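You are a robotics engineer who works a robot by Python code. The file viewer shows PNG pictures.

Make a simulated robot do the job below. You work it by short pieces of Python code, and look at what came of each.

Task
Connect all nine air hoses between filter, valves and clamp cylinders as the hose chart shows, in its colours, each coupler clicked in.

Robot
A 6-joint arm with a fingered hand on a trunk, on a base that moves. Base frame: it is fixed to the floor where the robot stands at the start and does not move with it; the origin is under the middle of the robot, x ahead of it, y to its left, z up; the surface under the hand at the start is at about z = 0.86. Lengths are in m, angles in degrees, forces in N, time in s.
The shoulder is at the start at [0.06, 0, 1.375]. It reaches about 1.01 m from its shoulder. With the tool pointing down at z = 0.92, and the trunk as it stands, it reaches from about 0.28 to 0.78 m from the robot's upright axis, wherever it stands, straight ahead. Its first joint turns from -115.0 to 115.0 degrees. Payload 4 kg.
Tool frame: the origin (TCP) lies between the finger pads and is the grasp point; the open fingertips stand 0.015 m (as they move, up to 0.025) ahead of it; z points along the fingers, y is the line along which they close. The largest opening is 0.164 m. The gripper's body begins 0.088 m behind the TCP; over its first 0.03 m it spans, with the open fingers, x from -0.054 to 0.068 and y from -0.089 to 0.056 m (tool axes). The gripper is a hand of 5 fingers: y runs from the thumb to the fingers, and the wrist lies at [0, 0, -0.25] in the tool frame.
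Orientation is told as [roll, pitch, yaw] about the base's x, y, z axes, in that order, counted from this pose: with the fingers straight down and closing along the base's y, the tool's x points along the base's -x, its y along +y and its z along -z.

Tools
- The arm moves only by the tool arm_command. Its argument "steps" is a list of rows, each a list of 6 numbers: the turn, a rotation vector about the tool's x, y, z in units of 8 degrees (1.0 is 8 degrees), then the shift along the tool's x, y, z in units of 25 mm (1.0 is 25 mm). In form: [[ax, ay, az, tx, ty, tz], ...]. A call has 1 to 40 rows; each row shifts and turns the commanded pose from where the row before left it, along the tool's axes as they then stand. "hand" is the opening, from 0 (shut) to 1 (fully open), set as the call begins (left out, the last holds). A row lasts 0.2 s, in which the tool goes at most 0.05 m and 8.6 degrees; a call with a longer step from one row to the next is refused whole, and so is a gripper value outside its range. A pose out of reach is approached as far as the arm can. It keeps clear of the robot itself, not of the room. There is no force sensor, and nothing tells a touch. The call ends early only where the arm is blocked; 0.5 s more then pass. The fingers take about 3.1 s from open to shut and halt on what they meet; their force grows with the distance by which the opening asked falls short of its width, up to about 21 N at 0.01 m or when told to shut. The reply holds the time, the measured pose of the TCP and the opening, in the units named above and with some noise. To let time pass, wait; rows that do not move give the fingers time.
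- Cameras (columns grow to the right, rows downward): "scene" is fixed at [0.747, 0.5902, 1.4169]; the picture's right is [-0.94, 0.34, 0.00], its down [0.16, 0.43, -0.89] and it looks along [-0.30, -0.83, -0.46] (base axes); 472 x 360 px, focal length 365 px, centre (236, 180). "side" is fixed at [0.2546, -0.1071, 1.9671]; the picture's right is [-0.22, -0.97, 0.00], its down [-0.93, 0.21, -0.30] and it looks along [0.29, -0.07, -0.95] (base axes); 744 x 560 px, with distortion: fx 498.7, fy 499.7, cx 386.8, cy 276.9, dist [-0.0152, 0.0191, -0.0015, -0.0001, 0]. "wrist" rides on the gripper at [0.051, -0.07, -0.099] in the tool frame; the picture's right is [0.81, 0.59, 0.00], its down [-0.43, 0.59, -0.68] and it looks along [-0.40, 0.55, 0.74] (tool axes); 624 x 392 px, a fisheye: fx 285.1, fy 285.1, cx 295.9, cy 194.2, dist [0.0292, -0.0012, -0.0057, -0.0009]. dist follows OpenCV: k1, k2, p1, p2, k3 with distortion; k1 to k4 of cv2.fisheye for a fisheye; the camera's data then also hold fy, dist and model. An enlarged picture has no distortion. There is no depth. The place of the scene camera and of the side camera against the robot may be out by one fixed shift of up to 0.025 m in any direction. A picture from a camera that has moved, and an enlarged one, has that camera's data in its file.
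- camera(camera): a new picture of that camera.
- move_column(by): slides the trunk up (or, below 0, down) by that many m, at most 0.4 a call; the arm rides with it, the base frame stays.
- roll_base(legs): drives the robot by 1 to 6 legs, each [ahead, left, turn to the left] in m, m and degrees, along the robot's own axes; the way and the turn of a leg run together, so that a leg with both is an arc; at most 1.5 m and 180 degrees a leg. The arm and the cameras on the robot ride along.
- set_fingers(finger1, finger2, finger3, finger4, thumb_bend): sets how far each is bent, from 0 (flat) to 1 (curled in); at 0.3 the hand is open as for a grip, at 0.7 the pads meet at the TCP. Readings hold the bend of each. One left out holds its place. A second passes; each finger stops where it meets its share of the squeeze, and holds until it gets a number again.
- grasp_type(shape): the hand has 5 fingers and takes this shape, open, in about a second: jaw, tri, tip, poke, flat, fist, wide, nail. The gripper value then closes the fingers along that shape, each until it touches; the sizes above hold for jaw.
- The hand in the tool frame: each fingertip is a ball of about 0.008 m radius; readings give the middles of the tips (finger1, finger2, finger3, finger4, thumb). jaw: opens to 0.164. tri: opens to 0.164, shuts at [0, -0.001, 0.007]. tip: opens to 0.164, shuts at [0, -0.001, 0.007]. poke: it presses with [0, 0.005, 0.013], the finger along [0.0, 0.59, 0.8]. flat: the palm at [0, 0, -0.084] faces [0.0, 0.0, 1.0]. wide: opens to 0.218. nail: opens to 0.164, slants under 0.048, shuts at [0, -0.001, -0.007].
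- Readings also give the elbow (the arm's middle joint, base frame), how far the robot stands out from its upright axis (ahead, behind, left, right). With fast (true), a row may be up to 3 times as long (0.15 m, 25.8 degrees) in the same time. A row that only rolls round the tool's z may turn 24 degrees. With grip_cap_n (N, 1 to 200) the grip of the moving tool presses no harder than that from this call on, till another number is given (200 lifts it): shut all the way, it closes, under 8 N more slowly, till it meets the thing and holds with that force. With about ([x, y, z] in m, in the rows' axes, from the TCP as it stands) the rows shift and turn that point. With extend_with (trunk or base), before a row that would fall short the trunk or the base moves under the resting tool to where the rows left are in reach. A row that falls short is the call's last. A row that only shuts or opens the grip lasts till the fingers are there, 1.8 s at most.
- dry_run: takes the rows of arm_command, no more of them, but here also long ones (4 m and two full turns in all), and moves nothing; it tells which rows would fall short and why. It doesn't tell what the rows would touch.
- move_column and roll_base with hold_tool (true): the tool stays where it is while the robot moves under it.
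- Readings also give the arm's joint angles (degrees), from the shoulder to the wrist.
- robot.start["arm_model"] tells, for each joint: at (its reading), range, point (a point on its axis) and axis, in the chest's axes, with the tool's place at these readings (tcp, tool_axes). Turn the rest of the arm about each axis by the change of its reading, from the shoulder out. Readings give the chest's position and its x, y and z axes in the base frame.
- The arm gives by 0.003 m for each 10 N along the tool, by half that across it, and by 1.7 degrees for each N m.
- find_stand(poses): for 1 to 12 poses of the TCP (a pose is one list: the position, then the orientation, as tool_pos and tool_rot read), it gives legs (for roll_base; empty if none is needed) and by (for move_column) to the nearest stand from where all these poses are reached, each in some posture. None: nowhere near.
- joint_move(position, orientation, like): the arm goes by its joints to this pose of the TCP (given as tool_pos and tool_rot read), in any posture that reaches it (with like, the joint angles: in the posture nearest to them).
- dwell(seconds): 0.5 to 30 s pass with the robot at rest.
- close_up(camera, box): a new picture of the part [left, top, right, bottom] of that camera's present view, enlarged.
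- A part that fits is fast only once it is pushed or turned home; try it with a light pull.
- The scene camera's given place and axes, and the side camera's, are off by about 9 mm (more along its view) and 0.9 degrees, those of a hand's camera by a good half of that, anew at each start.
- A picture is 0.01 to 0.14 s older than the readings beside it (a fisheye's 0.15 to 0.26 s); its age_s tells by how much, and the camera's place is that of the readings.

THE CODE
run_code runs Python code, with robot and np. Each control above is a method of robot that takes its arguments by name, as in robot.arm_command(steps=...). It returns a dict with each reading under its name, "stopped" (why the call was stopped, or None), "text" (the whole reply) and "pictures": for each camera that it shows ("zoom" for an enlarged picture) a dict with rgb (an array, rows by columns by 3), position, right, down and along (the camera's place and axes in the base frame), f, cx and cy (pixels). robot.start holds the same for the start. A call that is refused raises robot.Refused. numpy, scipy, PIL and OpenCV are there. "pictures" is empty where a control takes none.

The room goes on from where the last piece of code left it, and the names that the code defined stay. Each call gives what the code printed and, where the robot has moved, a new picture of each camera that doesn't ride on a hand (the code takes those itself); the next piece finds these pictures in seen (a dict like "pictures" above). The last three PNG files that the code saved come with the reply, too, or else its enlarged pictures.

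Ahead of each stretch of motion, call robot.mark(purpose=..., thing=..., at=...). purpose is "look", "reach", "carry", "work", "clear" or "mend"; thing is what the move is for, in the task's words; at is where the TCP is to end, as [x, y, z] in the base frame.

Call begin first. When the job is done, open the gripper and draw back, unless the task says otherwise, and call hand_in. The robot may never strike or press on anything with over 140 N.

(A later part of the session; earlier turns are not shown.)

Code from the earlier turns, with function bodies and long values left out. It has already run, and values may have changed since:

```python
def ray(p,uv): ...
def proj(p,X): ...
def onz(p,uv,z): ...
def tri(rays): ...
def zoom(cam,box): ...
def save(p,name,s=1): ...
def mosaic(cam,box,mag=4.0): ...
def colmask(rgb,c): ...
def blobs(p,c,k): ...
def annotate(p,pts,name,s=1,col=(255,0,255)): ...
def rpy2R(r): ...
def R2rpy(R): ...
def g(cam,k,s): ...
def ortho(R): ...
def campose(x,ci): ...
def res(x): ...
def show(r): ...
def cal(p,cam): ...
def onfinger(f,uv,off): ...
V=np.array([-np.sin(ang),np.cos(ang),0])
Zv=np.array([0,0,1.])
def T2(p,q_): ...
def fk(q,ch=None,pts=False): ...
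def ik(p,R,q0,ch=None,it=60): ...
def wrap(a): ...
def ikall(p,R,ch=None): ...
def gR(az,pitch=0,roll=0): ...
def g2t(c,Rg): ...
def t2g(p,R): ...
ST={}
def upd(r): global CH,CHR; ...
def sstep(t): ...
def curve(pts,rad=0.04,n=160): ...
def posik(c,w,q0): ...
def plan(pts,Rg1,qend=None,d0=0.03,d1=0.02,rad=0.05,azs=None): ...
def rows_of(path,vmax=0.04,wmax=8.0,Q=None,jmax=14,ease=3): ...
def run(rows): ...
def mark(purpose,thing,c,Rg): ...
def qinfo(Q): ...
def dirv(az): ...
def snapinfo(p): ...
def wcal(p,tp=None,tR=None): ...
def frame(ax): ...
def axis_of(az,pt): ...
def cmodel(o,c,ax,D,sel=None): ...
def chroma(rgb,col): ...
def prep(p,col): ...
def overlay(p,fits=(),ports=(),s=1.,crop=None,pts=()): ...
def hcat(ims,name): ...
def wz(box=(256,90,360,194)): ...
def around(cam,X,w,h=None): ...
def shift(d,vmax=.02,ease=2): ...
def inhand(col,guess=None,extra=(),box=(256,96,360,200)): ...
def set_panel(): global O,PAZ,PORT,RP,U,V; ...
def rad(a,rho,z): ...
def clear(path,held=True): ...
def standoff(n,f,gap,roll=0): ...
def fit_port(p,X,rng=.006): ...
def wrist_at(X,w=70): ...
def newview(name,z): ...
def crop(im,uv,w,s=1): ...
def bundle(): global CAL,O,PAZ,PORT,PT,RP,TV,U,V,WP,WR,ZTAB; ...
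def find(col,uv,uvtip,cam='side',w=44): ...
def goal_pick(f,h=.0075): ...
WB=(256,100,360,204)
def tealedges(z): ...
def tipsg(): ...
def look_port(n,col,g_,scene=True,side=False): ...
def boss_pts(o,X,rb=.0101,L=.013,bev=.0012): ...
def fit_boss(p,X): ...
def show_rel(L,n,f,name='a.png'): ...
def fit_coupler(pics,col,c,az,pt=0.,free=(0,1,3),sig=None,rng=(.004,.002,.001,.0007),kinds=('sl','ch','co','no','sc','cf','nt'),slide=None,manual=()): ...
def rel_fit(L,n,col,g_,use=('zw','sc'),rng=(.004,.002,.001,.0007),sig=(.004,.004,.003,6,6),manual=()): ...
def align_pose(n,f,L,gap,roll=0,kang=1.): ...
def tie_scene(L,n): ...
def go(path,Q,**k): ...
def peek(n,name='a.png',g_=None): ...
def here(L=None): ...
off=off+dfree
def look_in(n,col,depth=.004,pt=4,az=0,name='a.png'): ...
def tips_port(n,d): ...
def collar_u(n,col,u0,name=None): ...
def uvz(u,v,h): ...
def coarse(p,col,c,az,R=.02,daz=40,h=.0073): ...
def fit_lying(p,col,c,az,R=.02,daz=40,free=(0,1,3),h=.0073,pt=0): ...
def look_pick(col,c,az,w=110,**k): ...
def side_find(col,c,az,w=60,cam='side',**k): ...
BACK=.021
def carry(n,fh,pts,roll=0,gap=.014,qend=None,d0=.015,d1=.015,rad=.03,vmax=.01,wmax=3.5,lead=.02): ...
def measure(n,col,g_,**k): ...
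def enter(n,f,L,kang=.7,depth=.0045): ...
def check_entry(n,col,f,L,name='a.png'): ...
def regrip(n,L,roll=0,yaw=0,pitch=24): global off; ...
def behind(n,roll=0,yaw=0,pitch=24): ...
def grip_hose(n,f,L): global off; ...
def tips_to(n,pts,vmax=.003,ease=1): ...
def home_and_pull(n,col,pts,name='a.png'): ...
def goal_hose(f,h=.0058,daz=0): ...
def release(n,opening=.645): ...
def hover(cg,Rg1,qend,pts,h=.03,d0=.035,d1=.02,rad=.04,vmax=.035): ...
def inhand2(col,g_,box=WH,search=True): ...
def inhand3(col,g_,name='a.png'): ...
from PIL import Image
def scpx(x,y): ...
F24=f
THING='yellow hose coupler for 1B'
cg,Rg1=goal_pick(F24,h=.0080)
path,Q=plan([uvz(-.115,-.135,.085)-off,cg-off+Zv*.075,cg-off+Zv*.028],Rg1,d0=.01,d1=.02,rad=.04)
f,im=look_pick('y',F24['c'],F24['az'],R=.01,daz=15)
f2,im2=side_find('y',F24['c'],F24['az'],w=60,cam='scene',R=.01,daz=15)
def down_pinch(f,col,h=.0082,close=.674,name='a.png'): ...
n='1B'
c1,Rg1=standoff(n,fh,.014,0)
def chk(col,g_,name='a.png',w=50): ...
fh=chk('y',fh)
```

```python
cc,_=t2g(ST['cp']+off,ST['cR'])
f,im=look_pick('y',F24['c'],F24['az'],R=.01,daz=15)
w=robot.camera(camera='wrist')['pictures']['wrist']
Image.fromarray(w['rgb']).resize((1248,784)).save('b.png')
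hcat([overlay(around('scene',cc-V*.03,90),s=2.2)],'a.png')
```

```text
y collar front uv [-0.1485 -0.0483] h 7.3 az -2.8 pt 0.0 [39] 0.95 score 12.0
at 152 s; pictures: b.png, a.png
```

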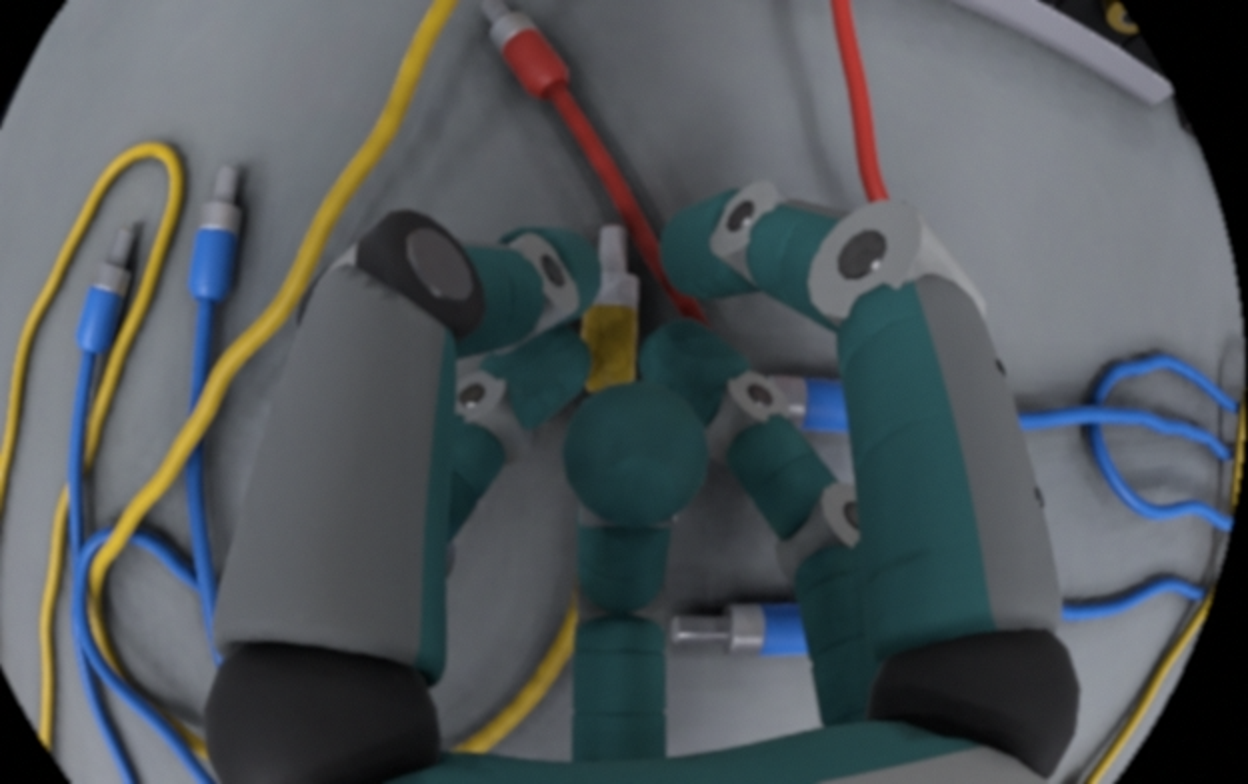

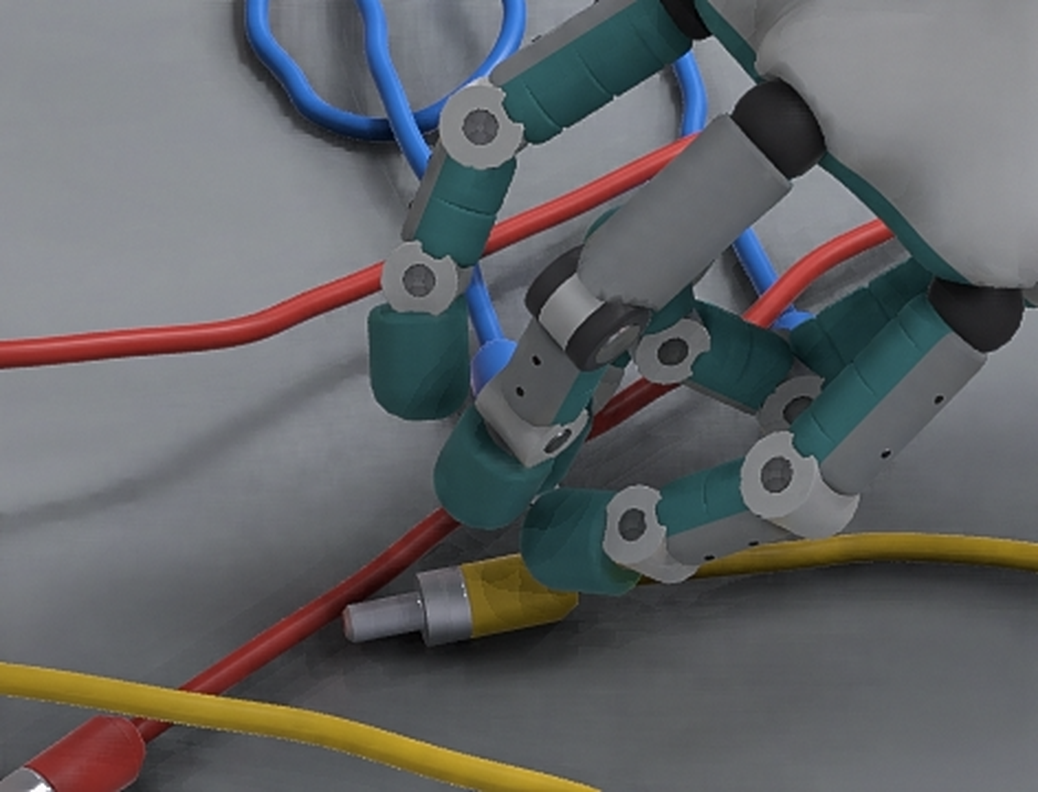

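```python
cg,Rg1=goal_pick(f,h=.0080); lft=Rg1[:,1]
mark('mend',THING,cg+lft*.022,Rg1)
upd(robot.set_fingers(finger2=0.645,finger4=0.62))
path,Q=plan([cg-off+Zv*.0045+lft*.002,cg-off+lft*.014+Zv*.001,cg-off+lft*.024],Rg1,d0=0,d1=.008,rad=.004); r=go(path,Q,vmax=.006,wmax=4); tipsg()
f,im=look_pick('y',f['c']+lft*.02,f['az'],R=.015,daz=25); cc,Rg=t2g(ST['cp']+off,ST['cR'])
print('pinch goal in hand frame',np.round(Rg.T@(goal_pick(f,.008)[0]-cc)*1000,1),'daz',f['az']-np.degrees(np.arctan2(Rg[1,0],Rg[0,0])))
hcat([im,overlay(around('scene',cc,70),s=1.4)],'a.png')
```

```text
t 155.3 pinch [ 0.5883 -0.0447  0.8712] err(mm,g-frame) [ 0.9 -0.5  2.5] rot [ 0.1  -0.21  0.06] q [  6.   71.1 115.2  -3.1 -54.5 143.8]
  f2 [ -0.2 -20.1  -1. ] f4 [-1.5 21.1 -0.9] [0.6, 0.64, 1.0, 0.63, 0.64]
y collar front uv [-0.1364 -0.0321] h 7.3 az -4.2 pt 0.0 [28] 1.0 score 12.0
pinch goal in hand frame [13.9 -8.8  0. ] daz -1.4112628684822872
at 155 s; pictures: scene, side, a.png
```

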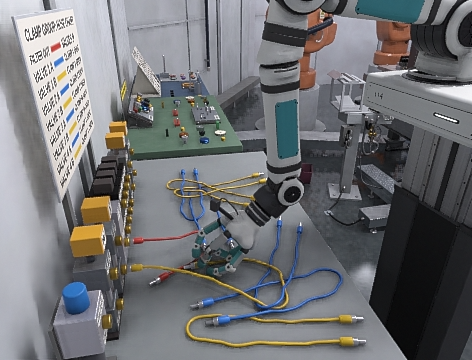

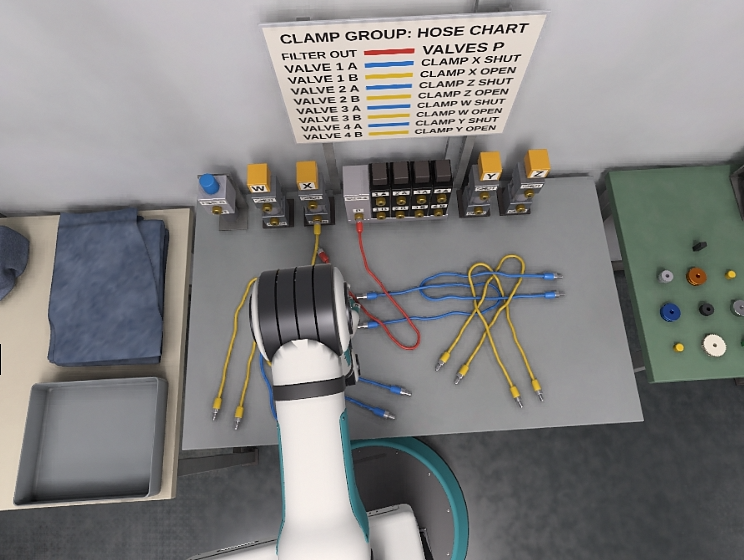

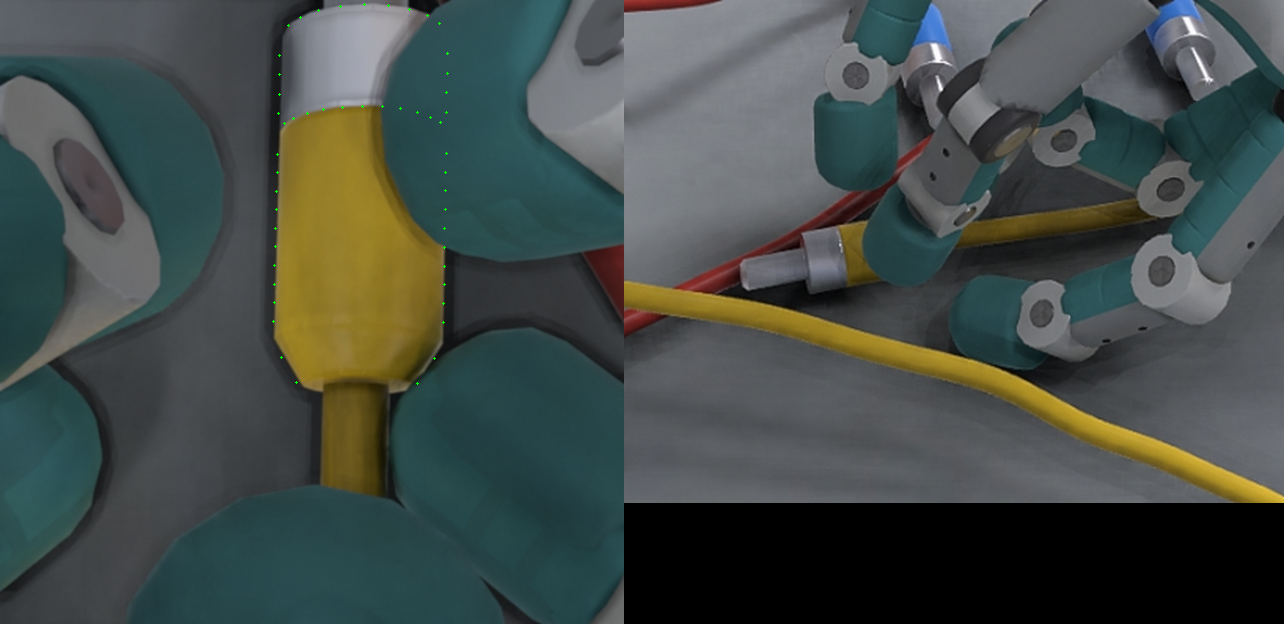

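```python
cg,Rg1=goal_pick(f,h=.0095); lft=Rg1[:,1]; fw=Rg1[:,0]
path,Q=plan([cg-off+lft*.002-fw*.011,cg-off+lft*.0015],Rg1,d0=0,d1=.004,rad=.004); r=go(path,Q,vmax=.006,wmax=4,ease=2); tipsg()
def pickstate(col,f,name='a.png',R=.012):
    f,im=look_pick(col,f['c'],f['az'],R=R,daz=20); cc,Rg=t2g(ST['cp']+off,ST['cR'])
    print('pinch goal in hand frame',np.round(Rg.T@(goal_pick(f,.008)[0]-cc)*1000,1),'daz %.1f'%(f['az']-np.degrees(np.arctan2(Rg[1,0],Rg[0,0]))))
    hcat([im,overlay(around('scene',cc,70),s=1.4)],name); return f
f=pickstate('y',f)
```

```text
t 156.6 pinch [ 0.6024 -0.0503  0.8707] err(mm,g-frame) [1.3 1.9 0.5] rot [ 0.41 -0.16 -0.09] q [  6.2  70.8 113.4  -2.3 -52.5 144.4]
  f2 [ -1.3 -18.6  -1.3] f4 [-3.6 18.4 -1.5] [0.6, 0.64, 1.0, 0.64, 0.64]
y collar front uv [-0.1305 -0.0336] h 7.3 az -1.7 pt 0.0 [59] 1.0 score 12.0
pinch goal in hand frame [ 5.8 -4.5 -1.5] daz 2.5
at 157 s; pictures: scene, side, a.png
```

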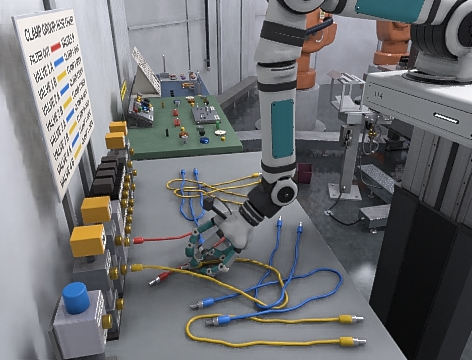

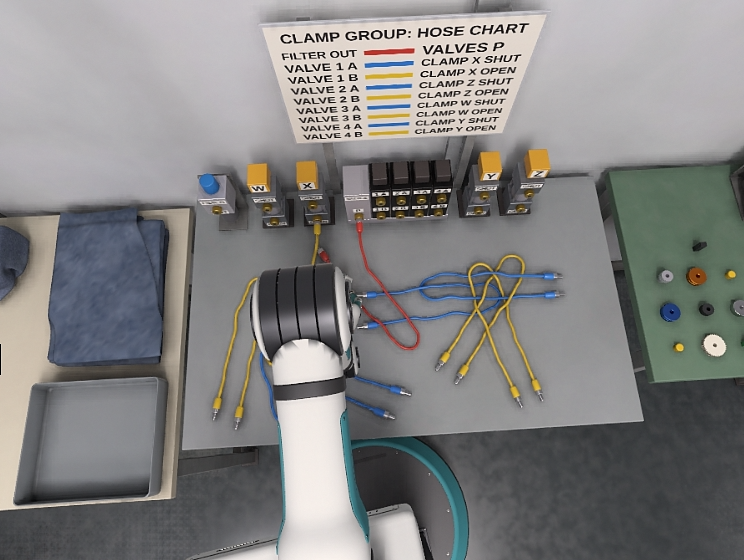

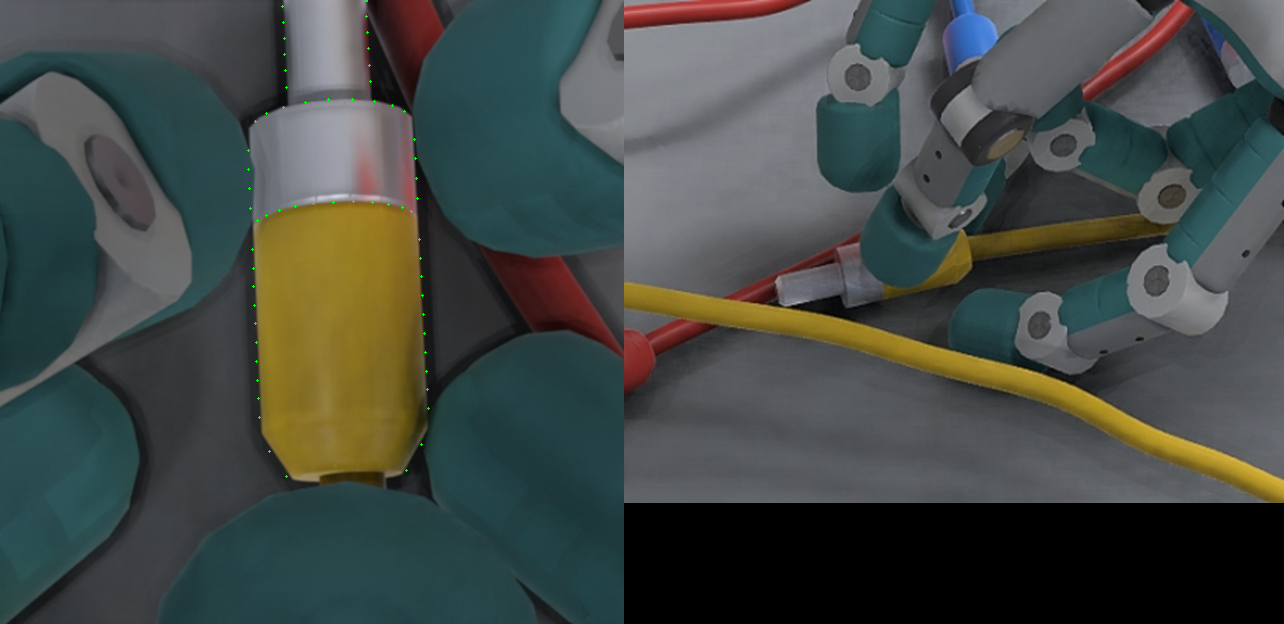

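```python
cg,Rg1=goal_pick(f,h=.0087); lft=Rg1[:,1]; fw=Rg1[:,0]
path,Q=plan([cg-off-fw*.004,cg-off+fw*.001],Rg1,d0=0,d1=.001,rad=.003); r=go(path,Q,vmax=.004,wmax=4,ease=1); tipsg()
upd(robot.set_fingers(finger2=.686,finger4=.686)); tipsg()
fh=chk('y',dict(c=np.array([BACK,0,-.001]),az=0,pt=0))
```

```text
t 159.1 pinch [ 0.6079 -0.055   0.8706] err(mm,g-frame) [0.4 2.  1.2] rot [ 0.11 -0.   -0.11] q [  8.   70.9 112.3  -6.2 -51.3 143.8]
  f2 [ -1.3 -18.6  -1.3] f4 [-2.7 22.8 -1.7] [0.6, 0.64, 1.0, 0.62, 0.64]
  f2 [  1.2 -10.9   0.6] f4 [ 1.4 11.3  1.1] [0.6, 0.68, 1.0, 0.68, 0.64]
in hand: collar front [15.9 -7.  -1.1] yaw -54.4 pitch 0.1 sd [1.04 0.61 4.84 2.14 6.67] [5] 0.9
  f2 [  1.2 -10.9   0.6] f4 [ 1.4 11.3  1.1] [0.6, 0.68, 1.0, 0.68, 0.64]
at 161 s; pictures: scene, side, a.png
```

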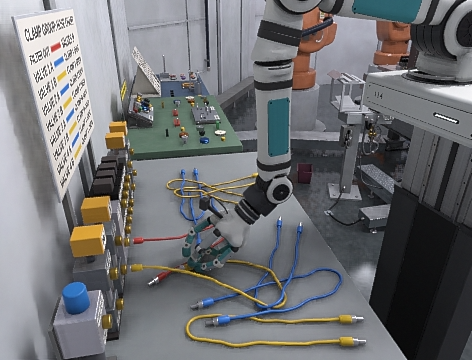

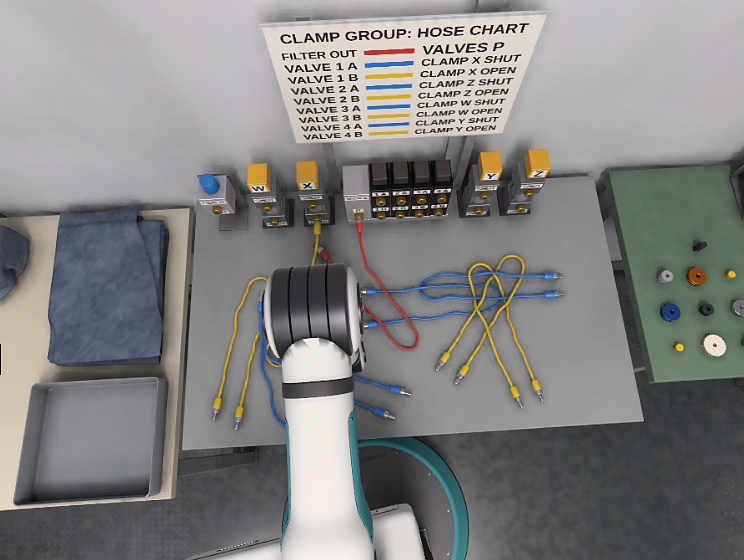

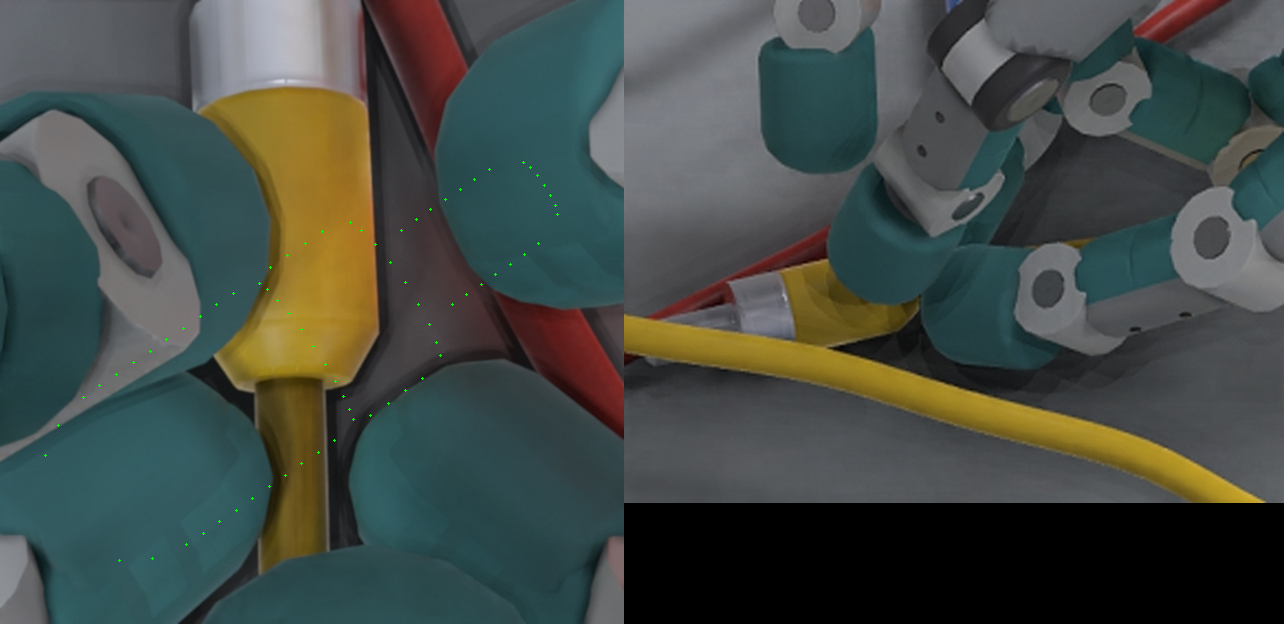

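```python
cc,Rg=t2g(ST['cp'],ST['cR']); fw=Rg[:,0]; lft=Rg[:,1]
mark('mend',THING,cc+off-fw*.04+lft*.01,Rg)
upd(robot.set_fingers(finger2=.705,finger4=.705)); tipsg()
shift(-fw*.040+lft*.011+Zv*.0005,vmax=.008,ease=2); tipsg()
cc,Rg=t2g(ST['cp']+off,ST['cR'])
f,im=look_pick('y',cc+fw*.04,-2,R=.012,daz=25,w=120)
print('pinch goal in hand frame',np.round(Rg.T@(goal_pick(f,.008)[0]-cc)*1000,1))
hcat([im,overlay(around('scene',cc,70),s=1.4)],'a.png')
```

```text
f2 [ 2.5 -9.9  0.8] f4 [1.7 8.9 2.4] [0.6, 0.68, 1.0, 0.69, 0.64]
t 163.4 pinch [ 0.5686 -0.0436  0.8702] err(mm,g-frame) [0.9 1.2 0.3] rot [ 0.16  0.12 -0.05] q [  6.9  71.2 117.8  -4.8 -57.  143.3]
  f2 [ 2.5 -9.9  0.8] f4 [1.7 9.4 2.9] [0.6, 0.68, 1.0, 0.69, 0.64]
y collar front uv [-0.1505 -0.0198] h 7.3 az 6.6 pt 0.0 [51] 0.91 score 10.7
pinch goal in hand frame [21.3  2.4 -1.2]
at 164 s; pictures: scene, side, a.png
```

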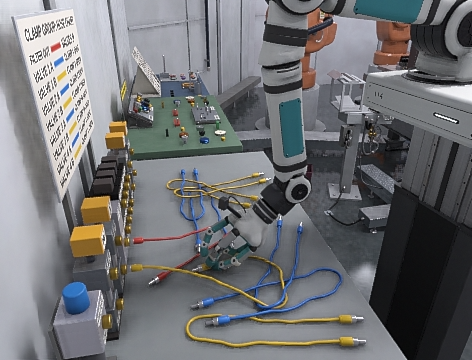

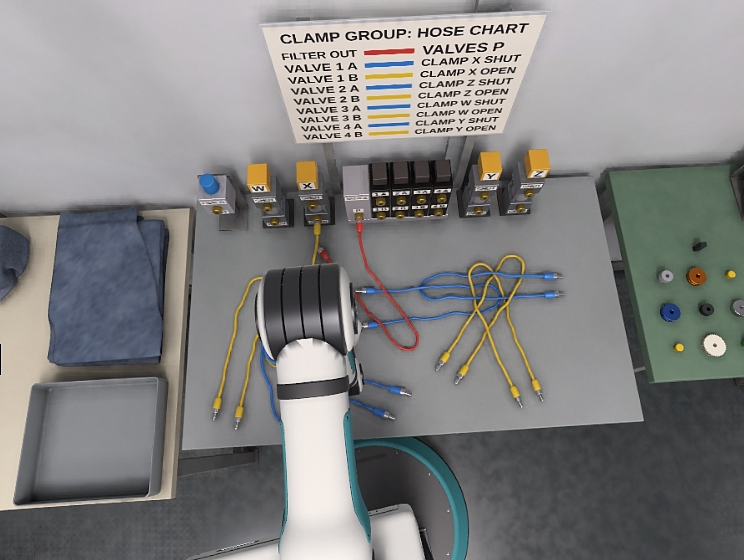

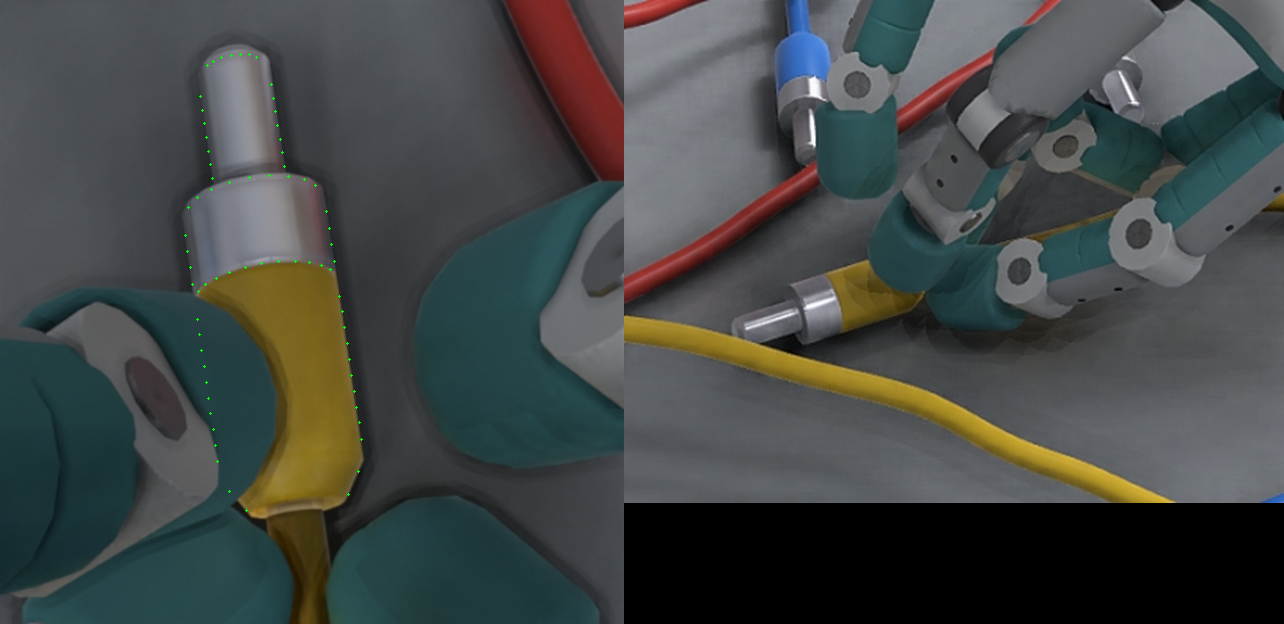

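```python
upd(robot.set_fingers(finger2=.615,finger4=.62)); tipsg()
f=pickstate('y',f,R=.02)
```

```text
f2 [ -2.1 -21.2  -0.4] f4 [-1.4 22.3 -1.5] [0.6, 0.63, 1.0, 0.63, 0.64]
y collar front uv [-0.1409 -0.0306] h 7.3 az 1.3 pt 0.0 [50] 1.0 score 12.4
pinch goal in hand frame [29.2 -7.7 -1.2] daz 3.0
at 166 s; pictures: scene, side, a.png
```

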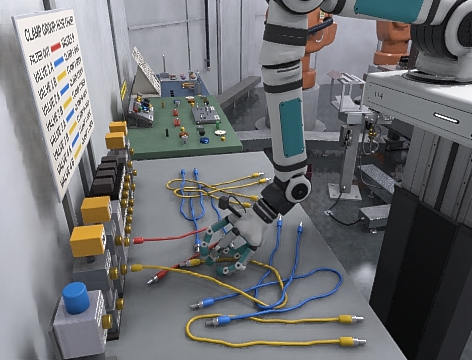

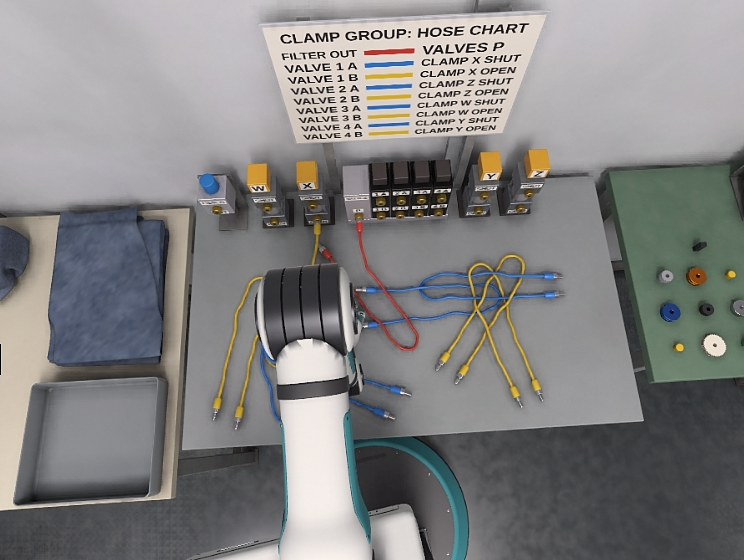

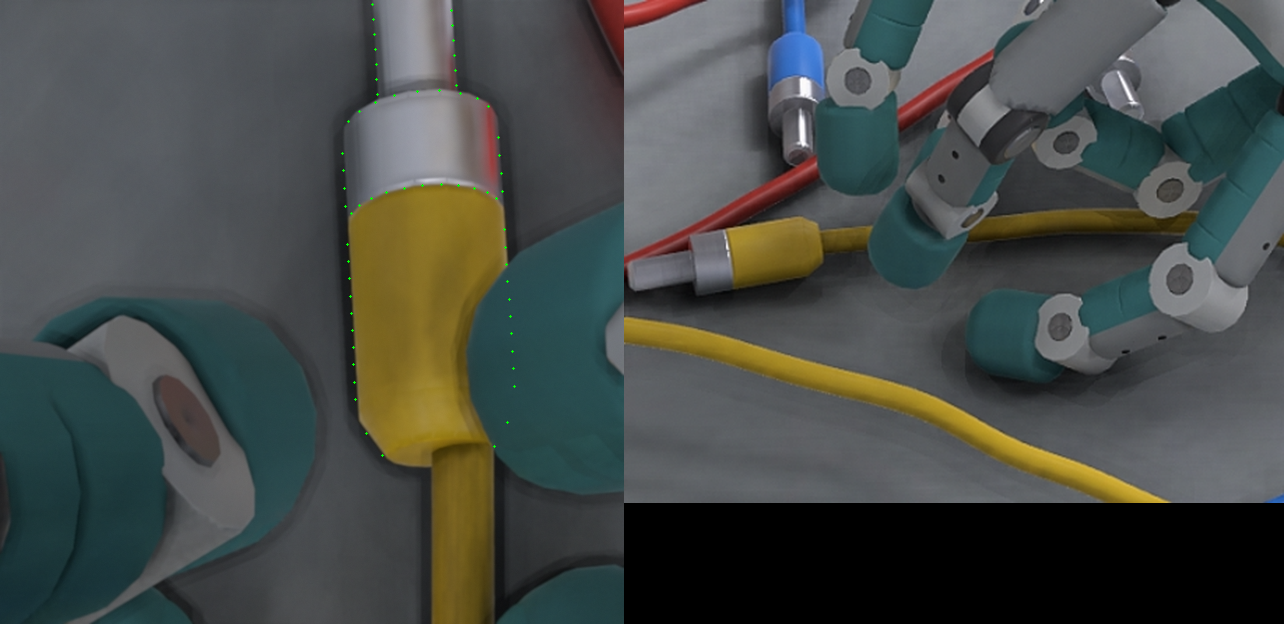

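```python
cg,Rg1=goal_pick(f,h=.0087); cc,Rg=t2g(ST['cp'],ST['cR']); lft=Rg1[:,1]
path,Q=plan([cc+Zv*.017-lft*.003,cg-off+Zv*.019-lft*.005],Rg1,d0=.004,d1=.002,rad=.012); r=go(path,Q,vmax=.012,wmax=4,ease=2); tipsg()
f=pickstate('y',f,R=.025,name='a.png')
w=robot.camera(camera='wrist')['pictures']['wrist']
Image.fromarray(w['rgb'][40:300,170:470]).resize((1050,910),Image.BICUBIC).save('b.png')
```

```text
t 168.8 pinch [ 0.597  -0.0577  0.8869] err(mm,g-frame) [ 0.3  0.8 -1.5] rot [ 0.04  0.16 -0.26] q [  9.9  67.9 115.8 -10.4 -51.5 143.2]
  f2 [ -2.6 -25.8  -2.8] f4 [-1.4 22.9 -1.4] [0.6, 0.61, 1.0, 0.62, 0.64]
y collar front uv [-0.1229 -0.0426] h 7.3 az -4.8 pt 0.0 [36] 0.97 score 13.0
pinch goal in hand frame [ 15.5  -7.9 -19.7] daz -6.1
at 169 s; pictures: scene, side, a.png, b.png
```

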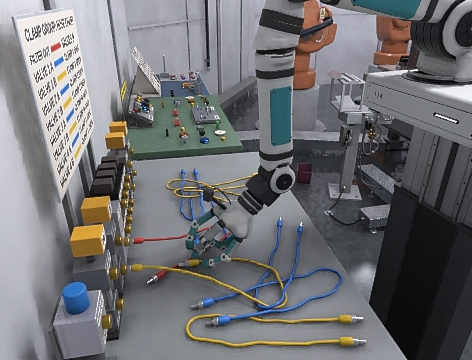

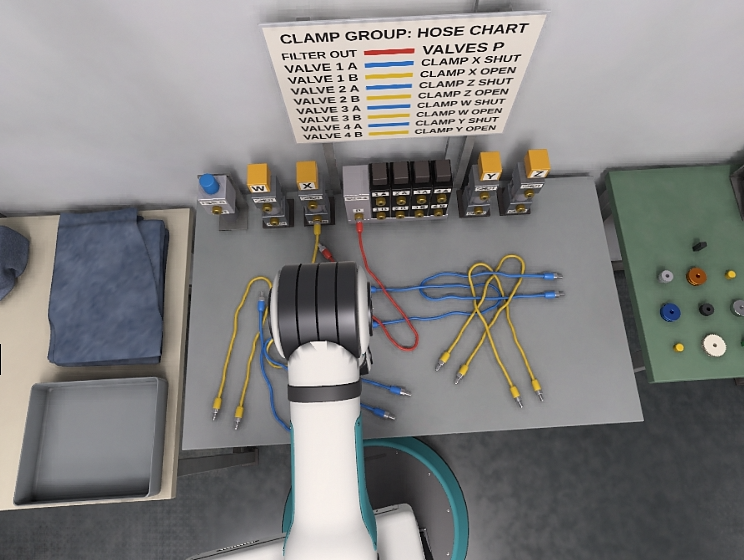

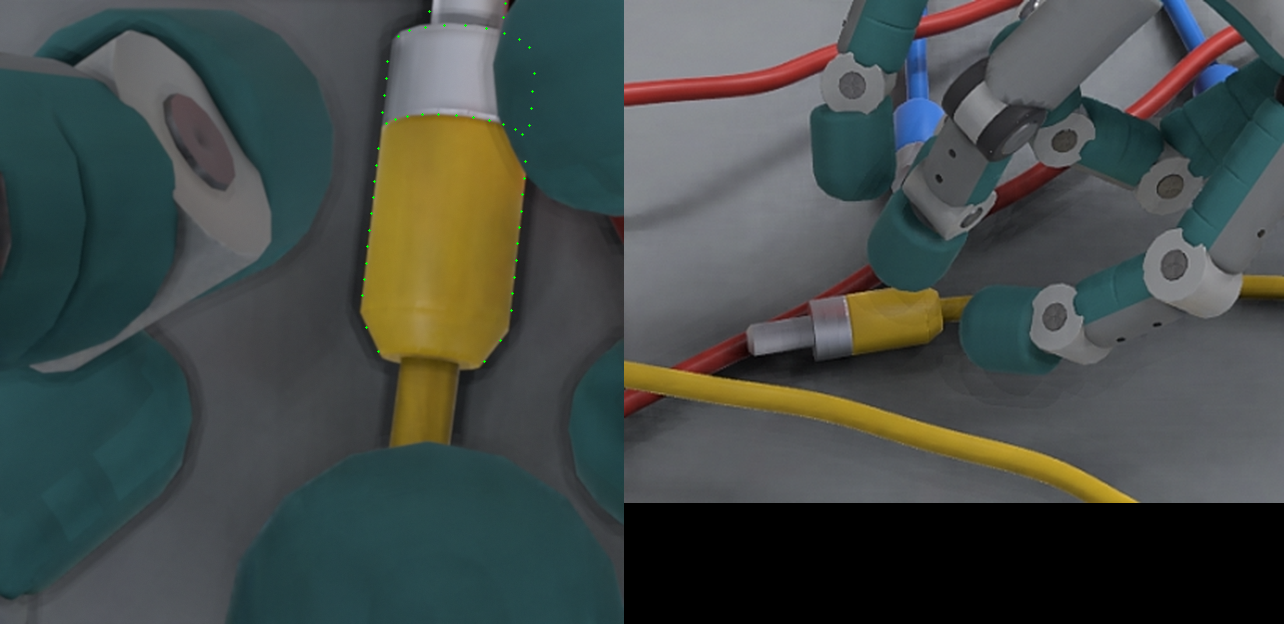

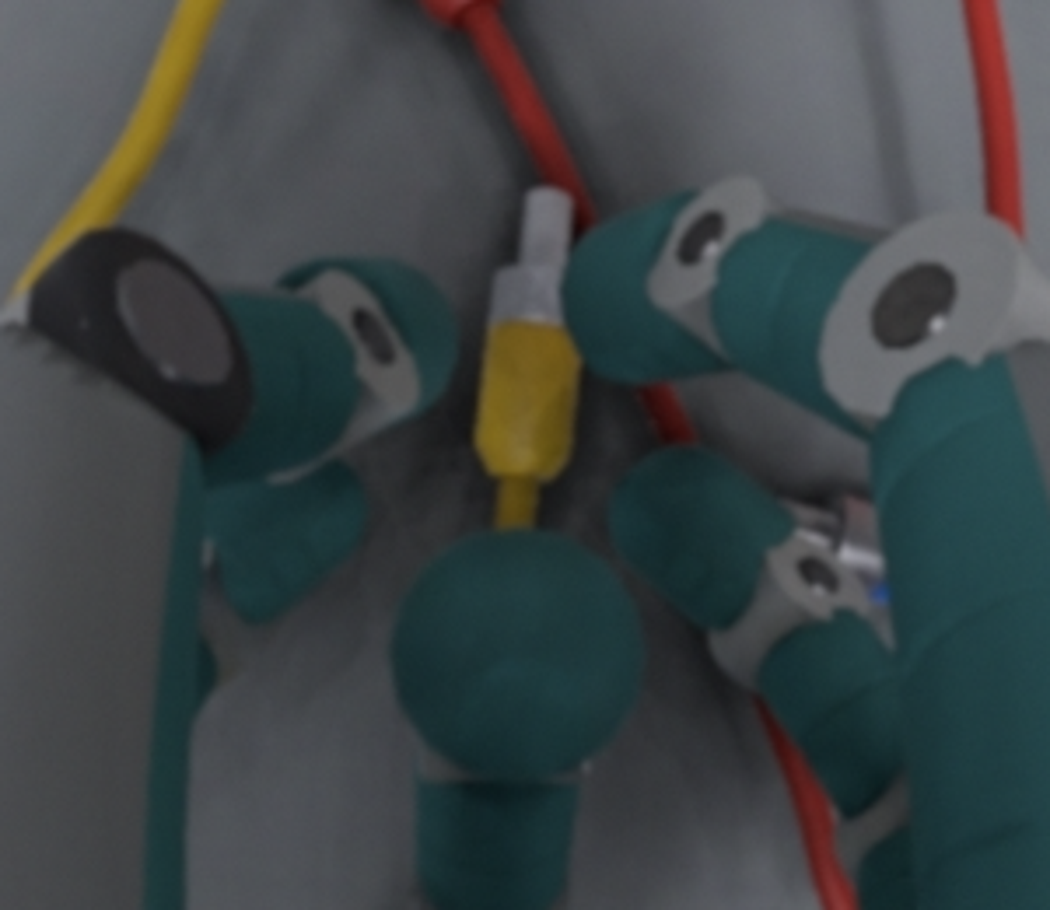

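```python
cg,Rg1=goal_pick(f,h=.0093); lft=Rg1[:,1]; fw=Rg1[:,0]
upd(robot.set_fingers(finger2=.640)); tipsg()
path,Q=plan([cg-off-fw*.016+Zv*.008,cg-off-fw*.015,cg-off+fw*.002],Rg1,d0=0,d1=.025,rad=.003); r=go(path,Q,vmax=.005,wmax=4,ease=1); tipsg()
f=pickstate('y',f,R=.015)
```

```text
f2 [ -1.2 -19.5  -0.1] f4 [-1.4 22.9 -1.4] [0.6, 0.64, 1.0, 0.62, 0.64]
t 171.8 pinch [ 0.6158 -0.0661  0.8697] err(mm,g-frame) [ 1.3  0.2 -0.3] rot [ 0.45 -0.24  0.06] q [  8.   71.1 111.2  -3.6 -50.6 144.4]
  f2 [ -1.2 -19.5  -0.1] f4 [-1.4 22.9 -1.4] [0.6, 0.64, 1.0, 0.62, 0.64]
y collar front uv [-0.1134 -0.0436] h 7.3 az -2.8 pt 0.0 [40] 0.93 score 12.2
pinch goal in hand frame [ 7.4 -2.4 -1.3] daz 2.0
at 172 s; pictures: scene, side, a.png
```

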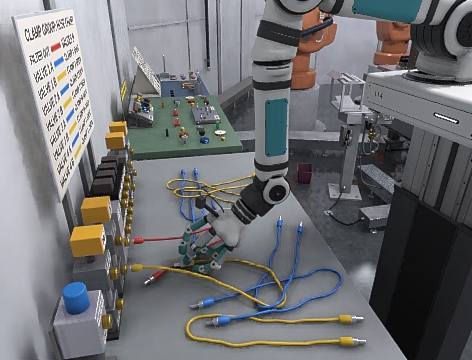

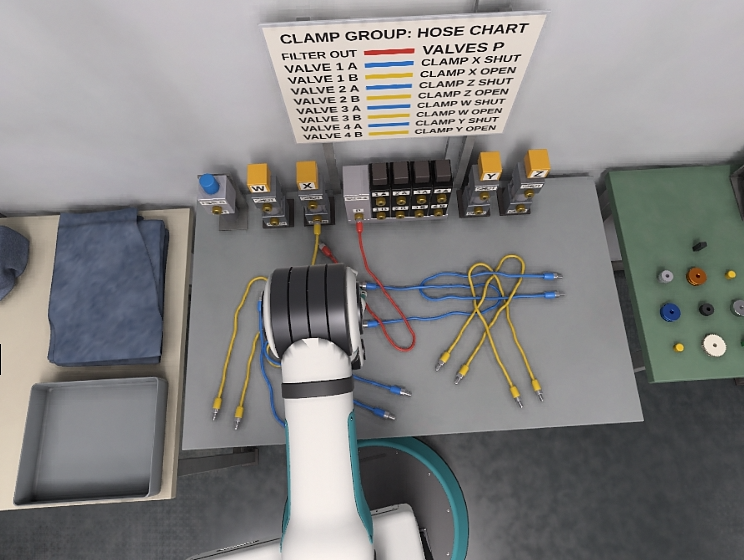

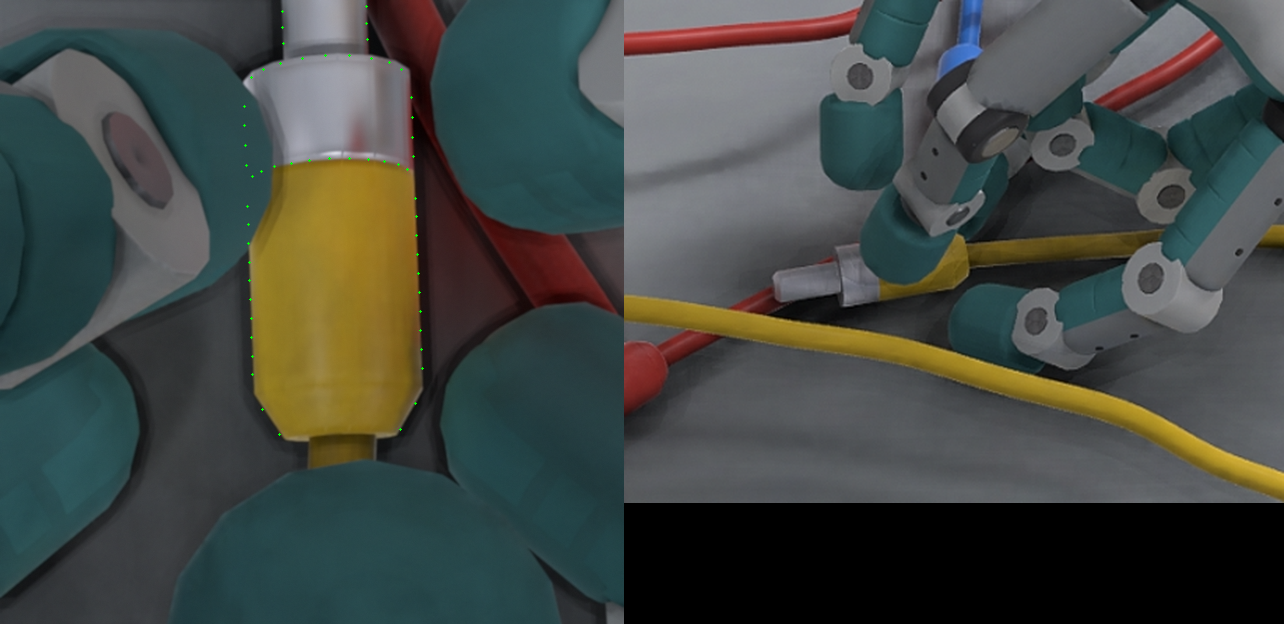

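```python
cc,Rg=t2g(ST['cp'],ST['cR']); lft=Rg[:,1]; fw=Rg[:,0]
rows=rows_of([(ST['cp'],ST['cR']),(ST['cp']+fw*.0145-lft*.0012-Zv*.0004,ST['cR'])],vmax=.02,ease=1); print(len(rows))
run(rows); upd(robot.set_fingers(finger2=.686,finger4=.686)); tipsg()
fh=chk('y',dict(c=np.array([BACK,0,-.001]),az=0,pt=0))
```

```text
1
t 172.9 pinch [ 0.6279 -0.0677  0.8697] err(mm,g-frame) [-1.   0.8  0.1] rot [ 0.45 -0.24  0.06] q [  8.1  71.3 109.   -3.8 -48.6 144.6]
  f2 [ -0.5 -11.3   1.6] f4 [ 0.7 14.8  0.1] [0.6, 0.68, 1.0, 0.65, 0.64]
in hand: collar front [18.6  0.9 -6. ] yaw -0.7 pitch -39.4 sd [0.4  0.11 1.21 0.47 0.61] [23] 0.89
  f2 [ -0.5 -11.3   1.6] f4 [ 0.7 14.8  0.1] [0.6, 0.68, 1.0, 0.65, 0.64]
at 175 s; pictures: scene, side, a.png
```

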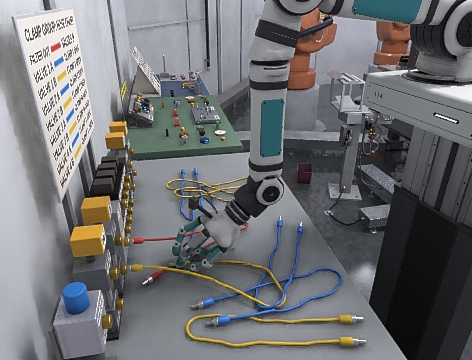

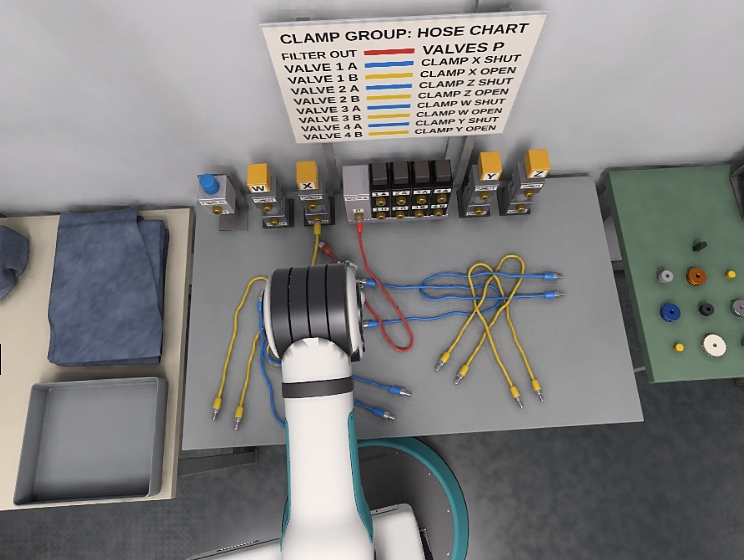

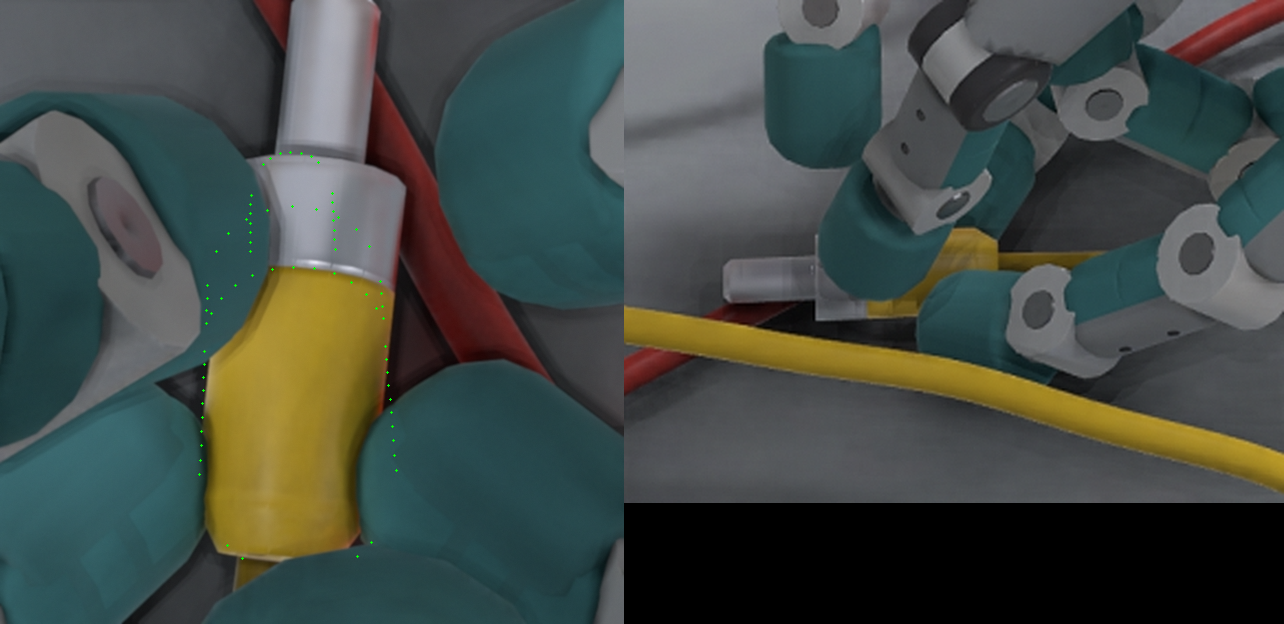

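```python
fh,pg=inhand('y',dict(c=np.array([.0245,0,.001]),az=-6,pt=2),box=WB)
c1,Rg1=standoff(n,fh,.014,0); mark('carry',THING,c1,Rg1)
shift(Zv*.024,vmax=.005,ease=2); fh=chk('y',fh)
```

```text
in hand: collar front [24.4 -1.3  1.6] yaw -7.2 pitch 3.2 sd [0.25 0.05 0.59 0.15 1.19] [40] 1.0
t 176.8 pinch [ 0.6305 -0.0671  0.8932] err(mm,g-frame) [ 1.5  1.6 -0.4] rot [ 0.36 -0.29  0.06] q [  8.   67.5 111.9  -3.7 -47.7 144.6]
in hand: collar front [24.4 -1.3 -0.8] yaw -7.4 pitch 3.4 sd [0.28 0.05 0.65 0.17 1.1 ] [43] 1.0
  f2 [ -1.3 -11.7   0.4] f4 [ 1.7 14.9 -1.9] [0.6, 0.68, 1.0, 0.65, 0.64]
at 177 s; pictures: scene, side, a.png
```

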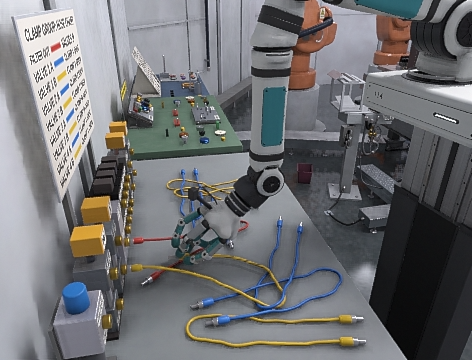

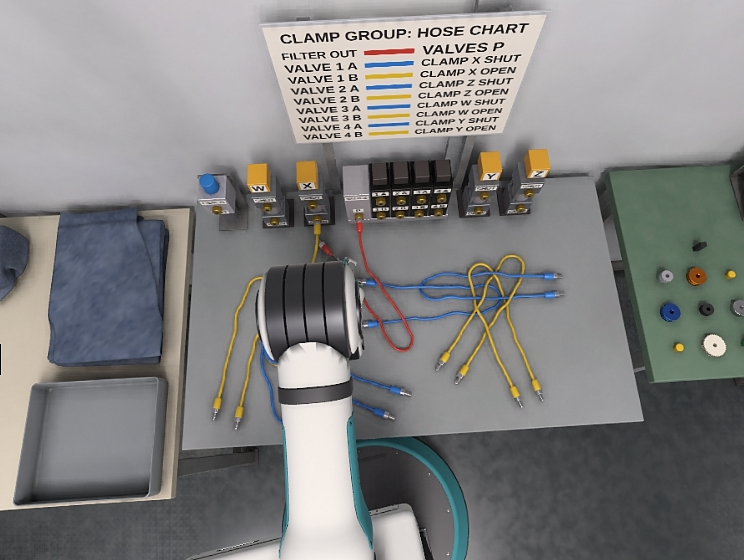

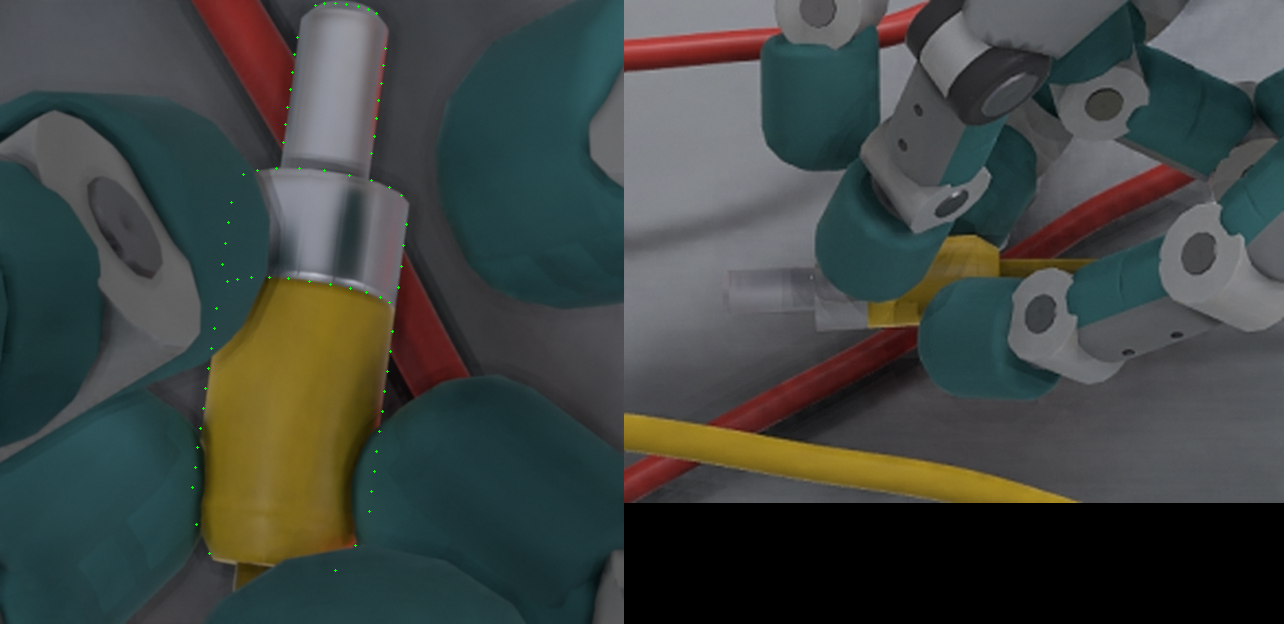

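```python
r=carry(n,fh,[uvz(-.116,-.055,.078)-off,uvz(-.095,-.14,.078)-off],roll=0,d0=.02,d1=.015,rad=.03,vmax=.012,lead=.016)
f,L=measure(n,'y',fh)
```

```text
q min [  8.  60.  98. -29. -48. 144.] max [ 23.  68. 115.  -3. -31. 155.] end [ 22.  67.  98. -29. -31. 155.] ok True
max u (mm) [-88. -84. -80. -75. -70. -66. -61. -54. -44. -31. -14.] worst -14
min h (mm) [23. 39. 54. 65. 68. 68. 68. 64. 55. 44. 40.] worst 23
nose pitch [0, 0, 0, -1, -1, -2, -2, -3, -3, -3, -3]
t 180.6 pinch [ 0.6839 -0.1858  0.9098] err(mm,g-frame) [-0.2  1.1 -0.9] rot [ 0.2  -0.35 -0.02] q [ 22.2  66.8  98.6 -28.3 -31.7 154.6]
  f2 [ -1.  -10.8  -0.1] f4 [ 1.2 15.9 -1.5] [0.6, 0.68, 1.0, 0.64, 0.64]
scene tie [-0.5 -0.1  0.2] 16 0.18
cam shift [-1.7 -0.3 -0.9] slide 1.6 | tip u,v,z [-16.   -3.7  -1.2] yaw -5.4 pitch 1.9 sd [0.05 0.04 0.09 0.17 0.34 0.73] [48, 22] 1.0 | in hand [24.  -3.3 -1.6] -12.8 5.2
at 181 s; pictures: scene, side, a.png
```

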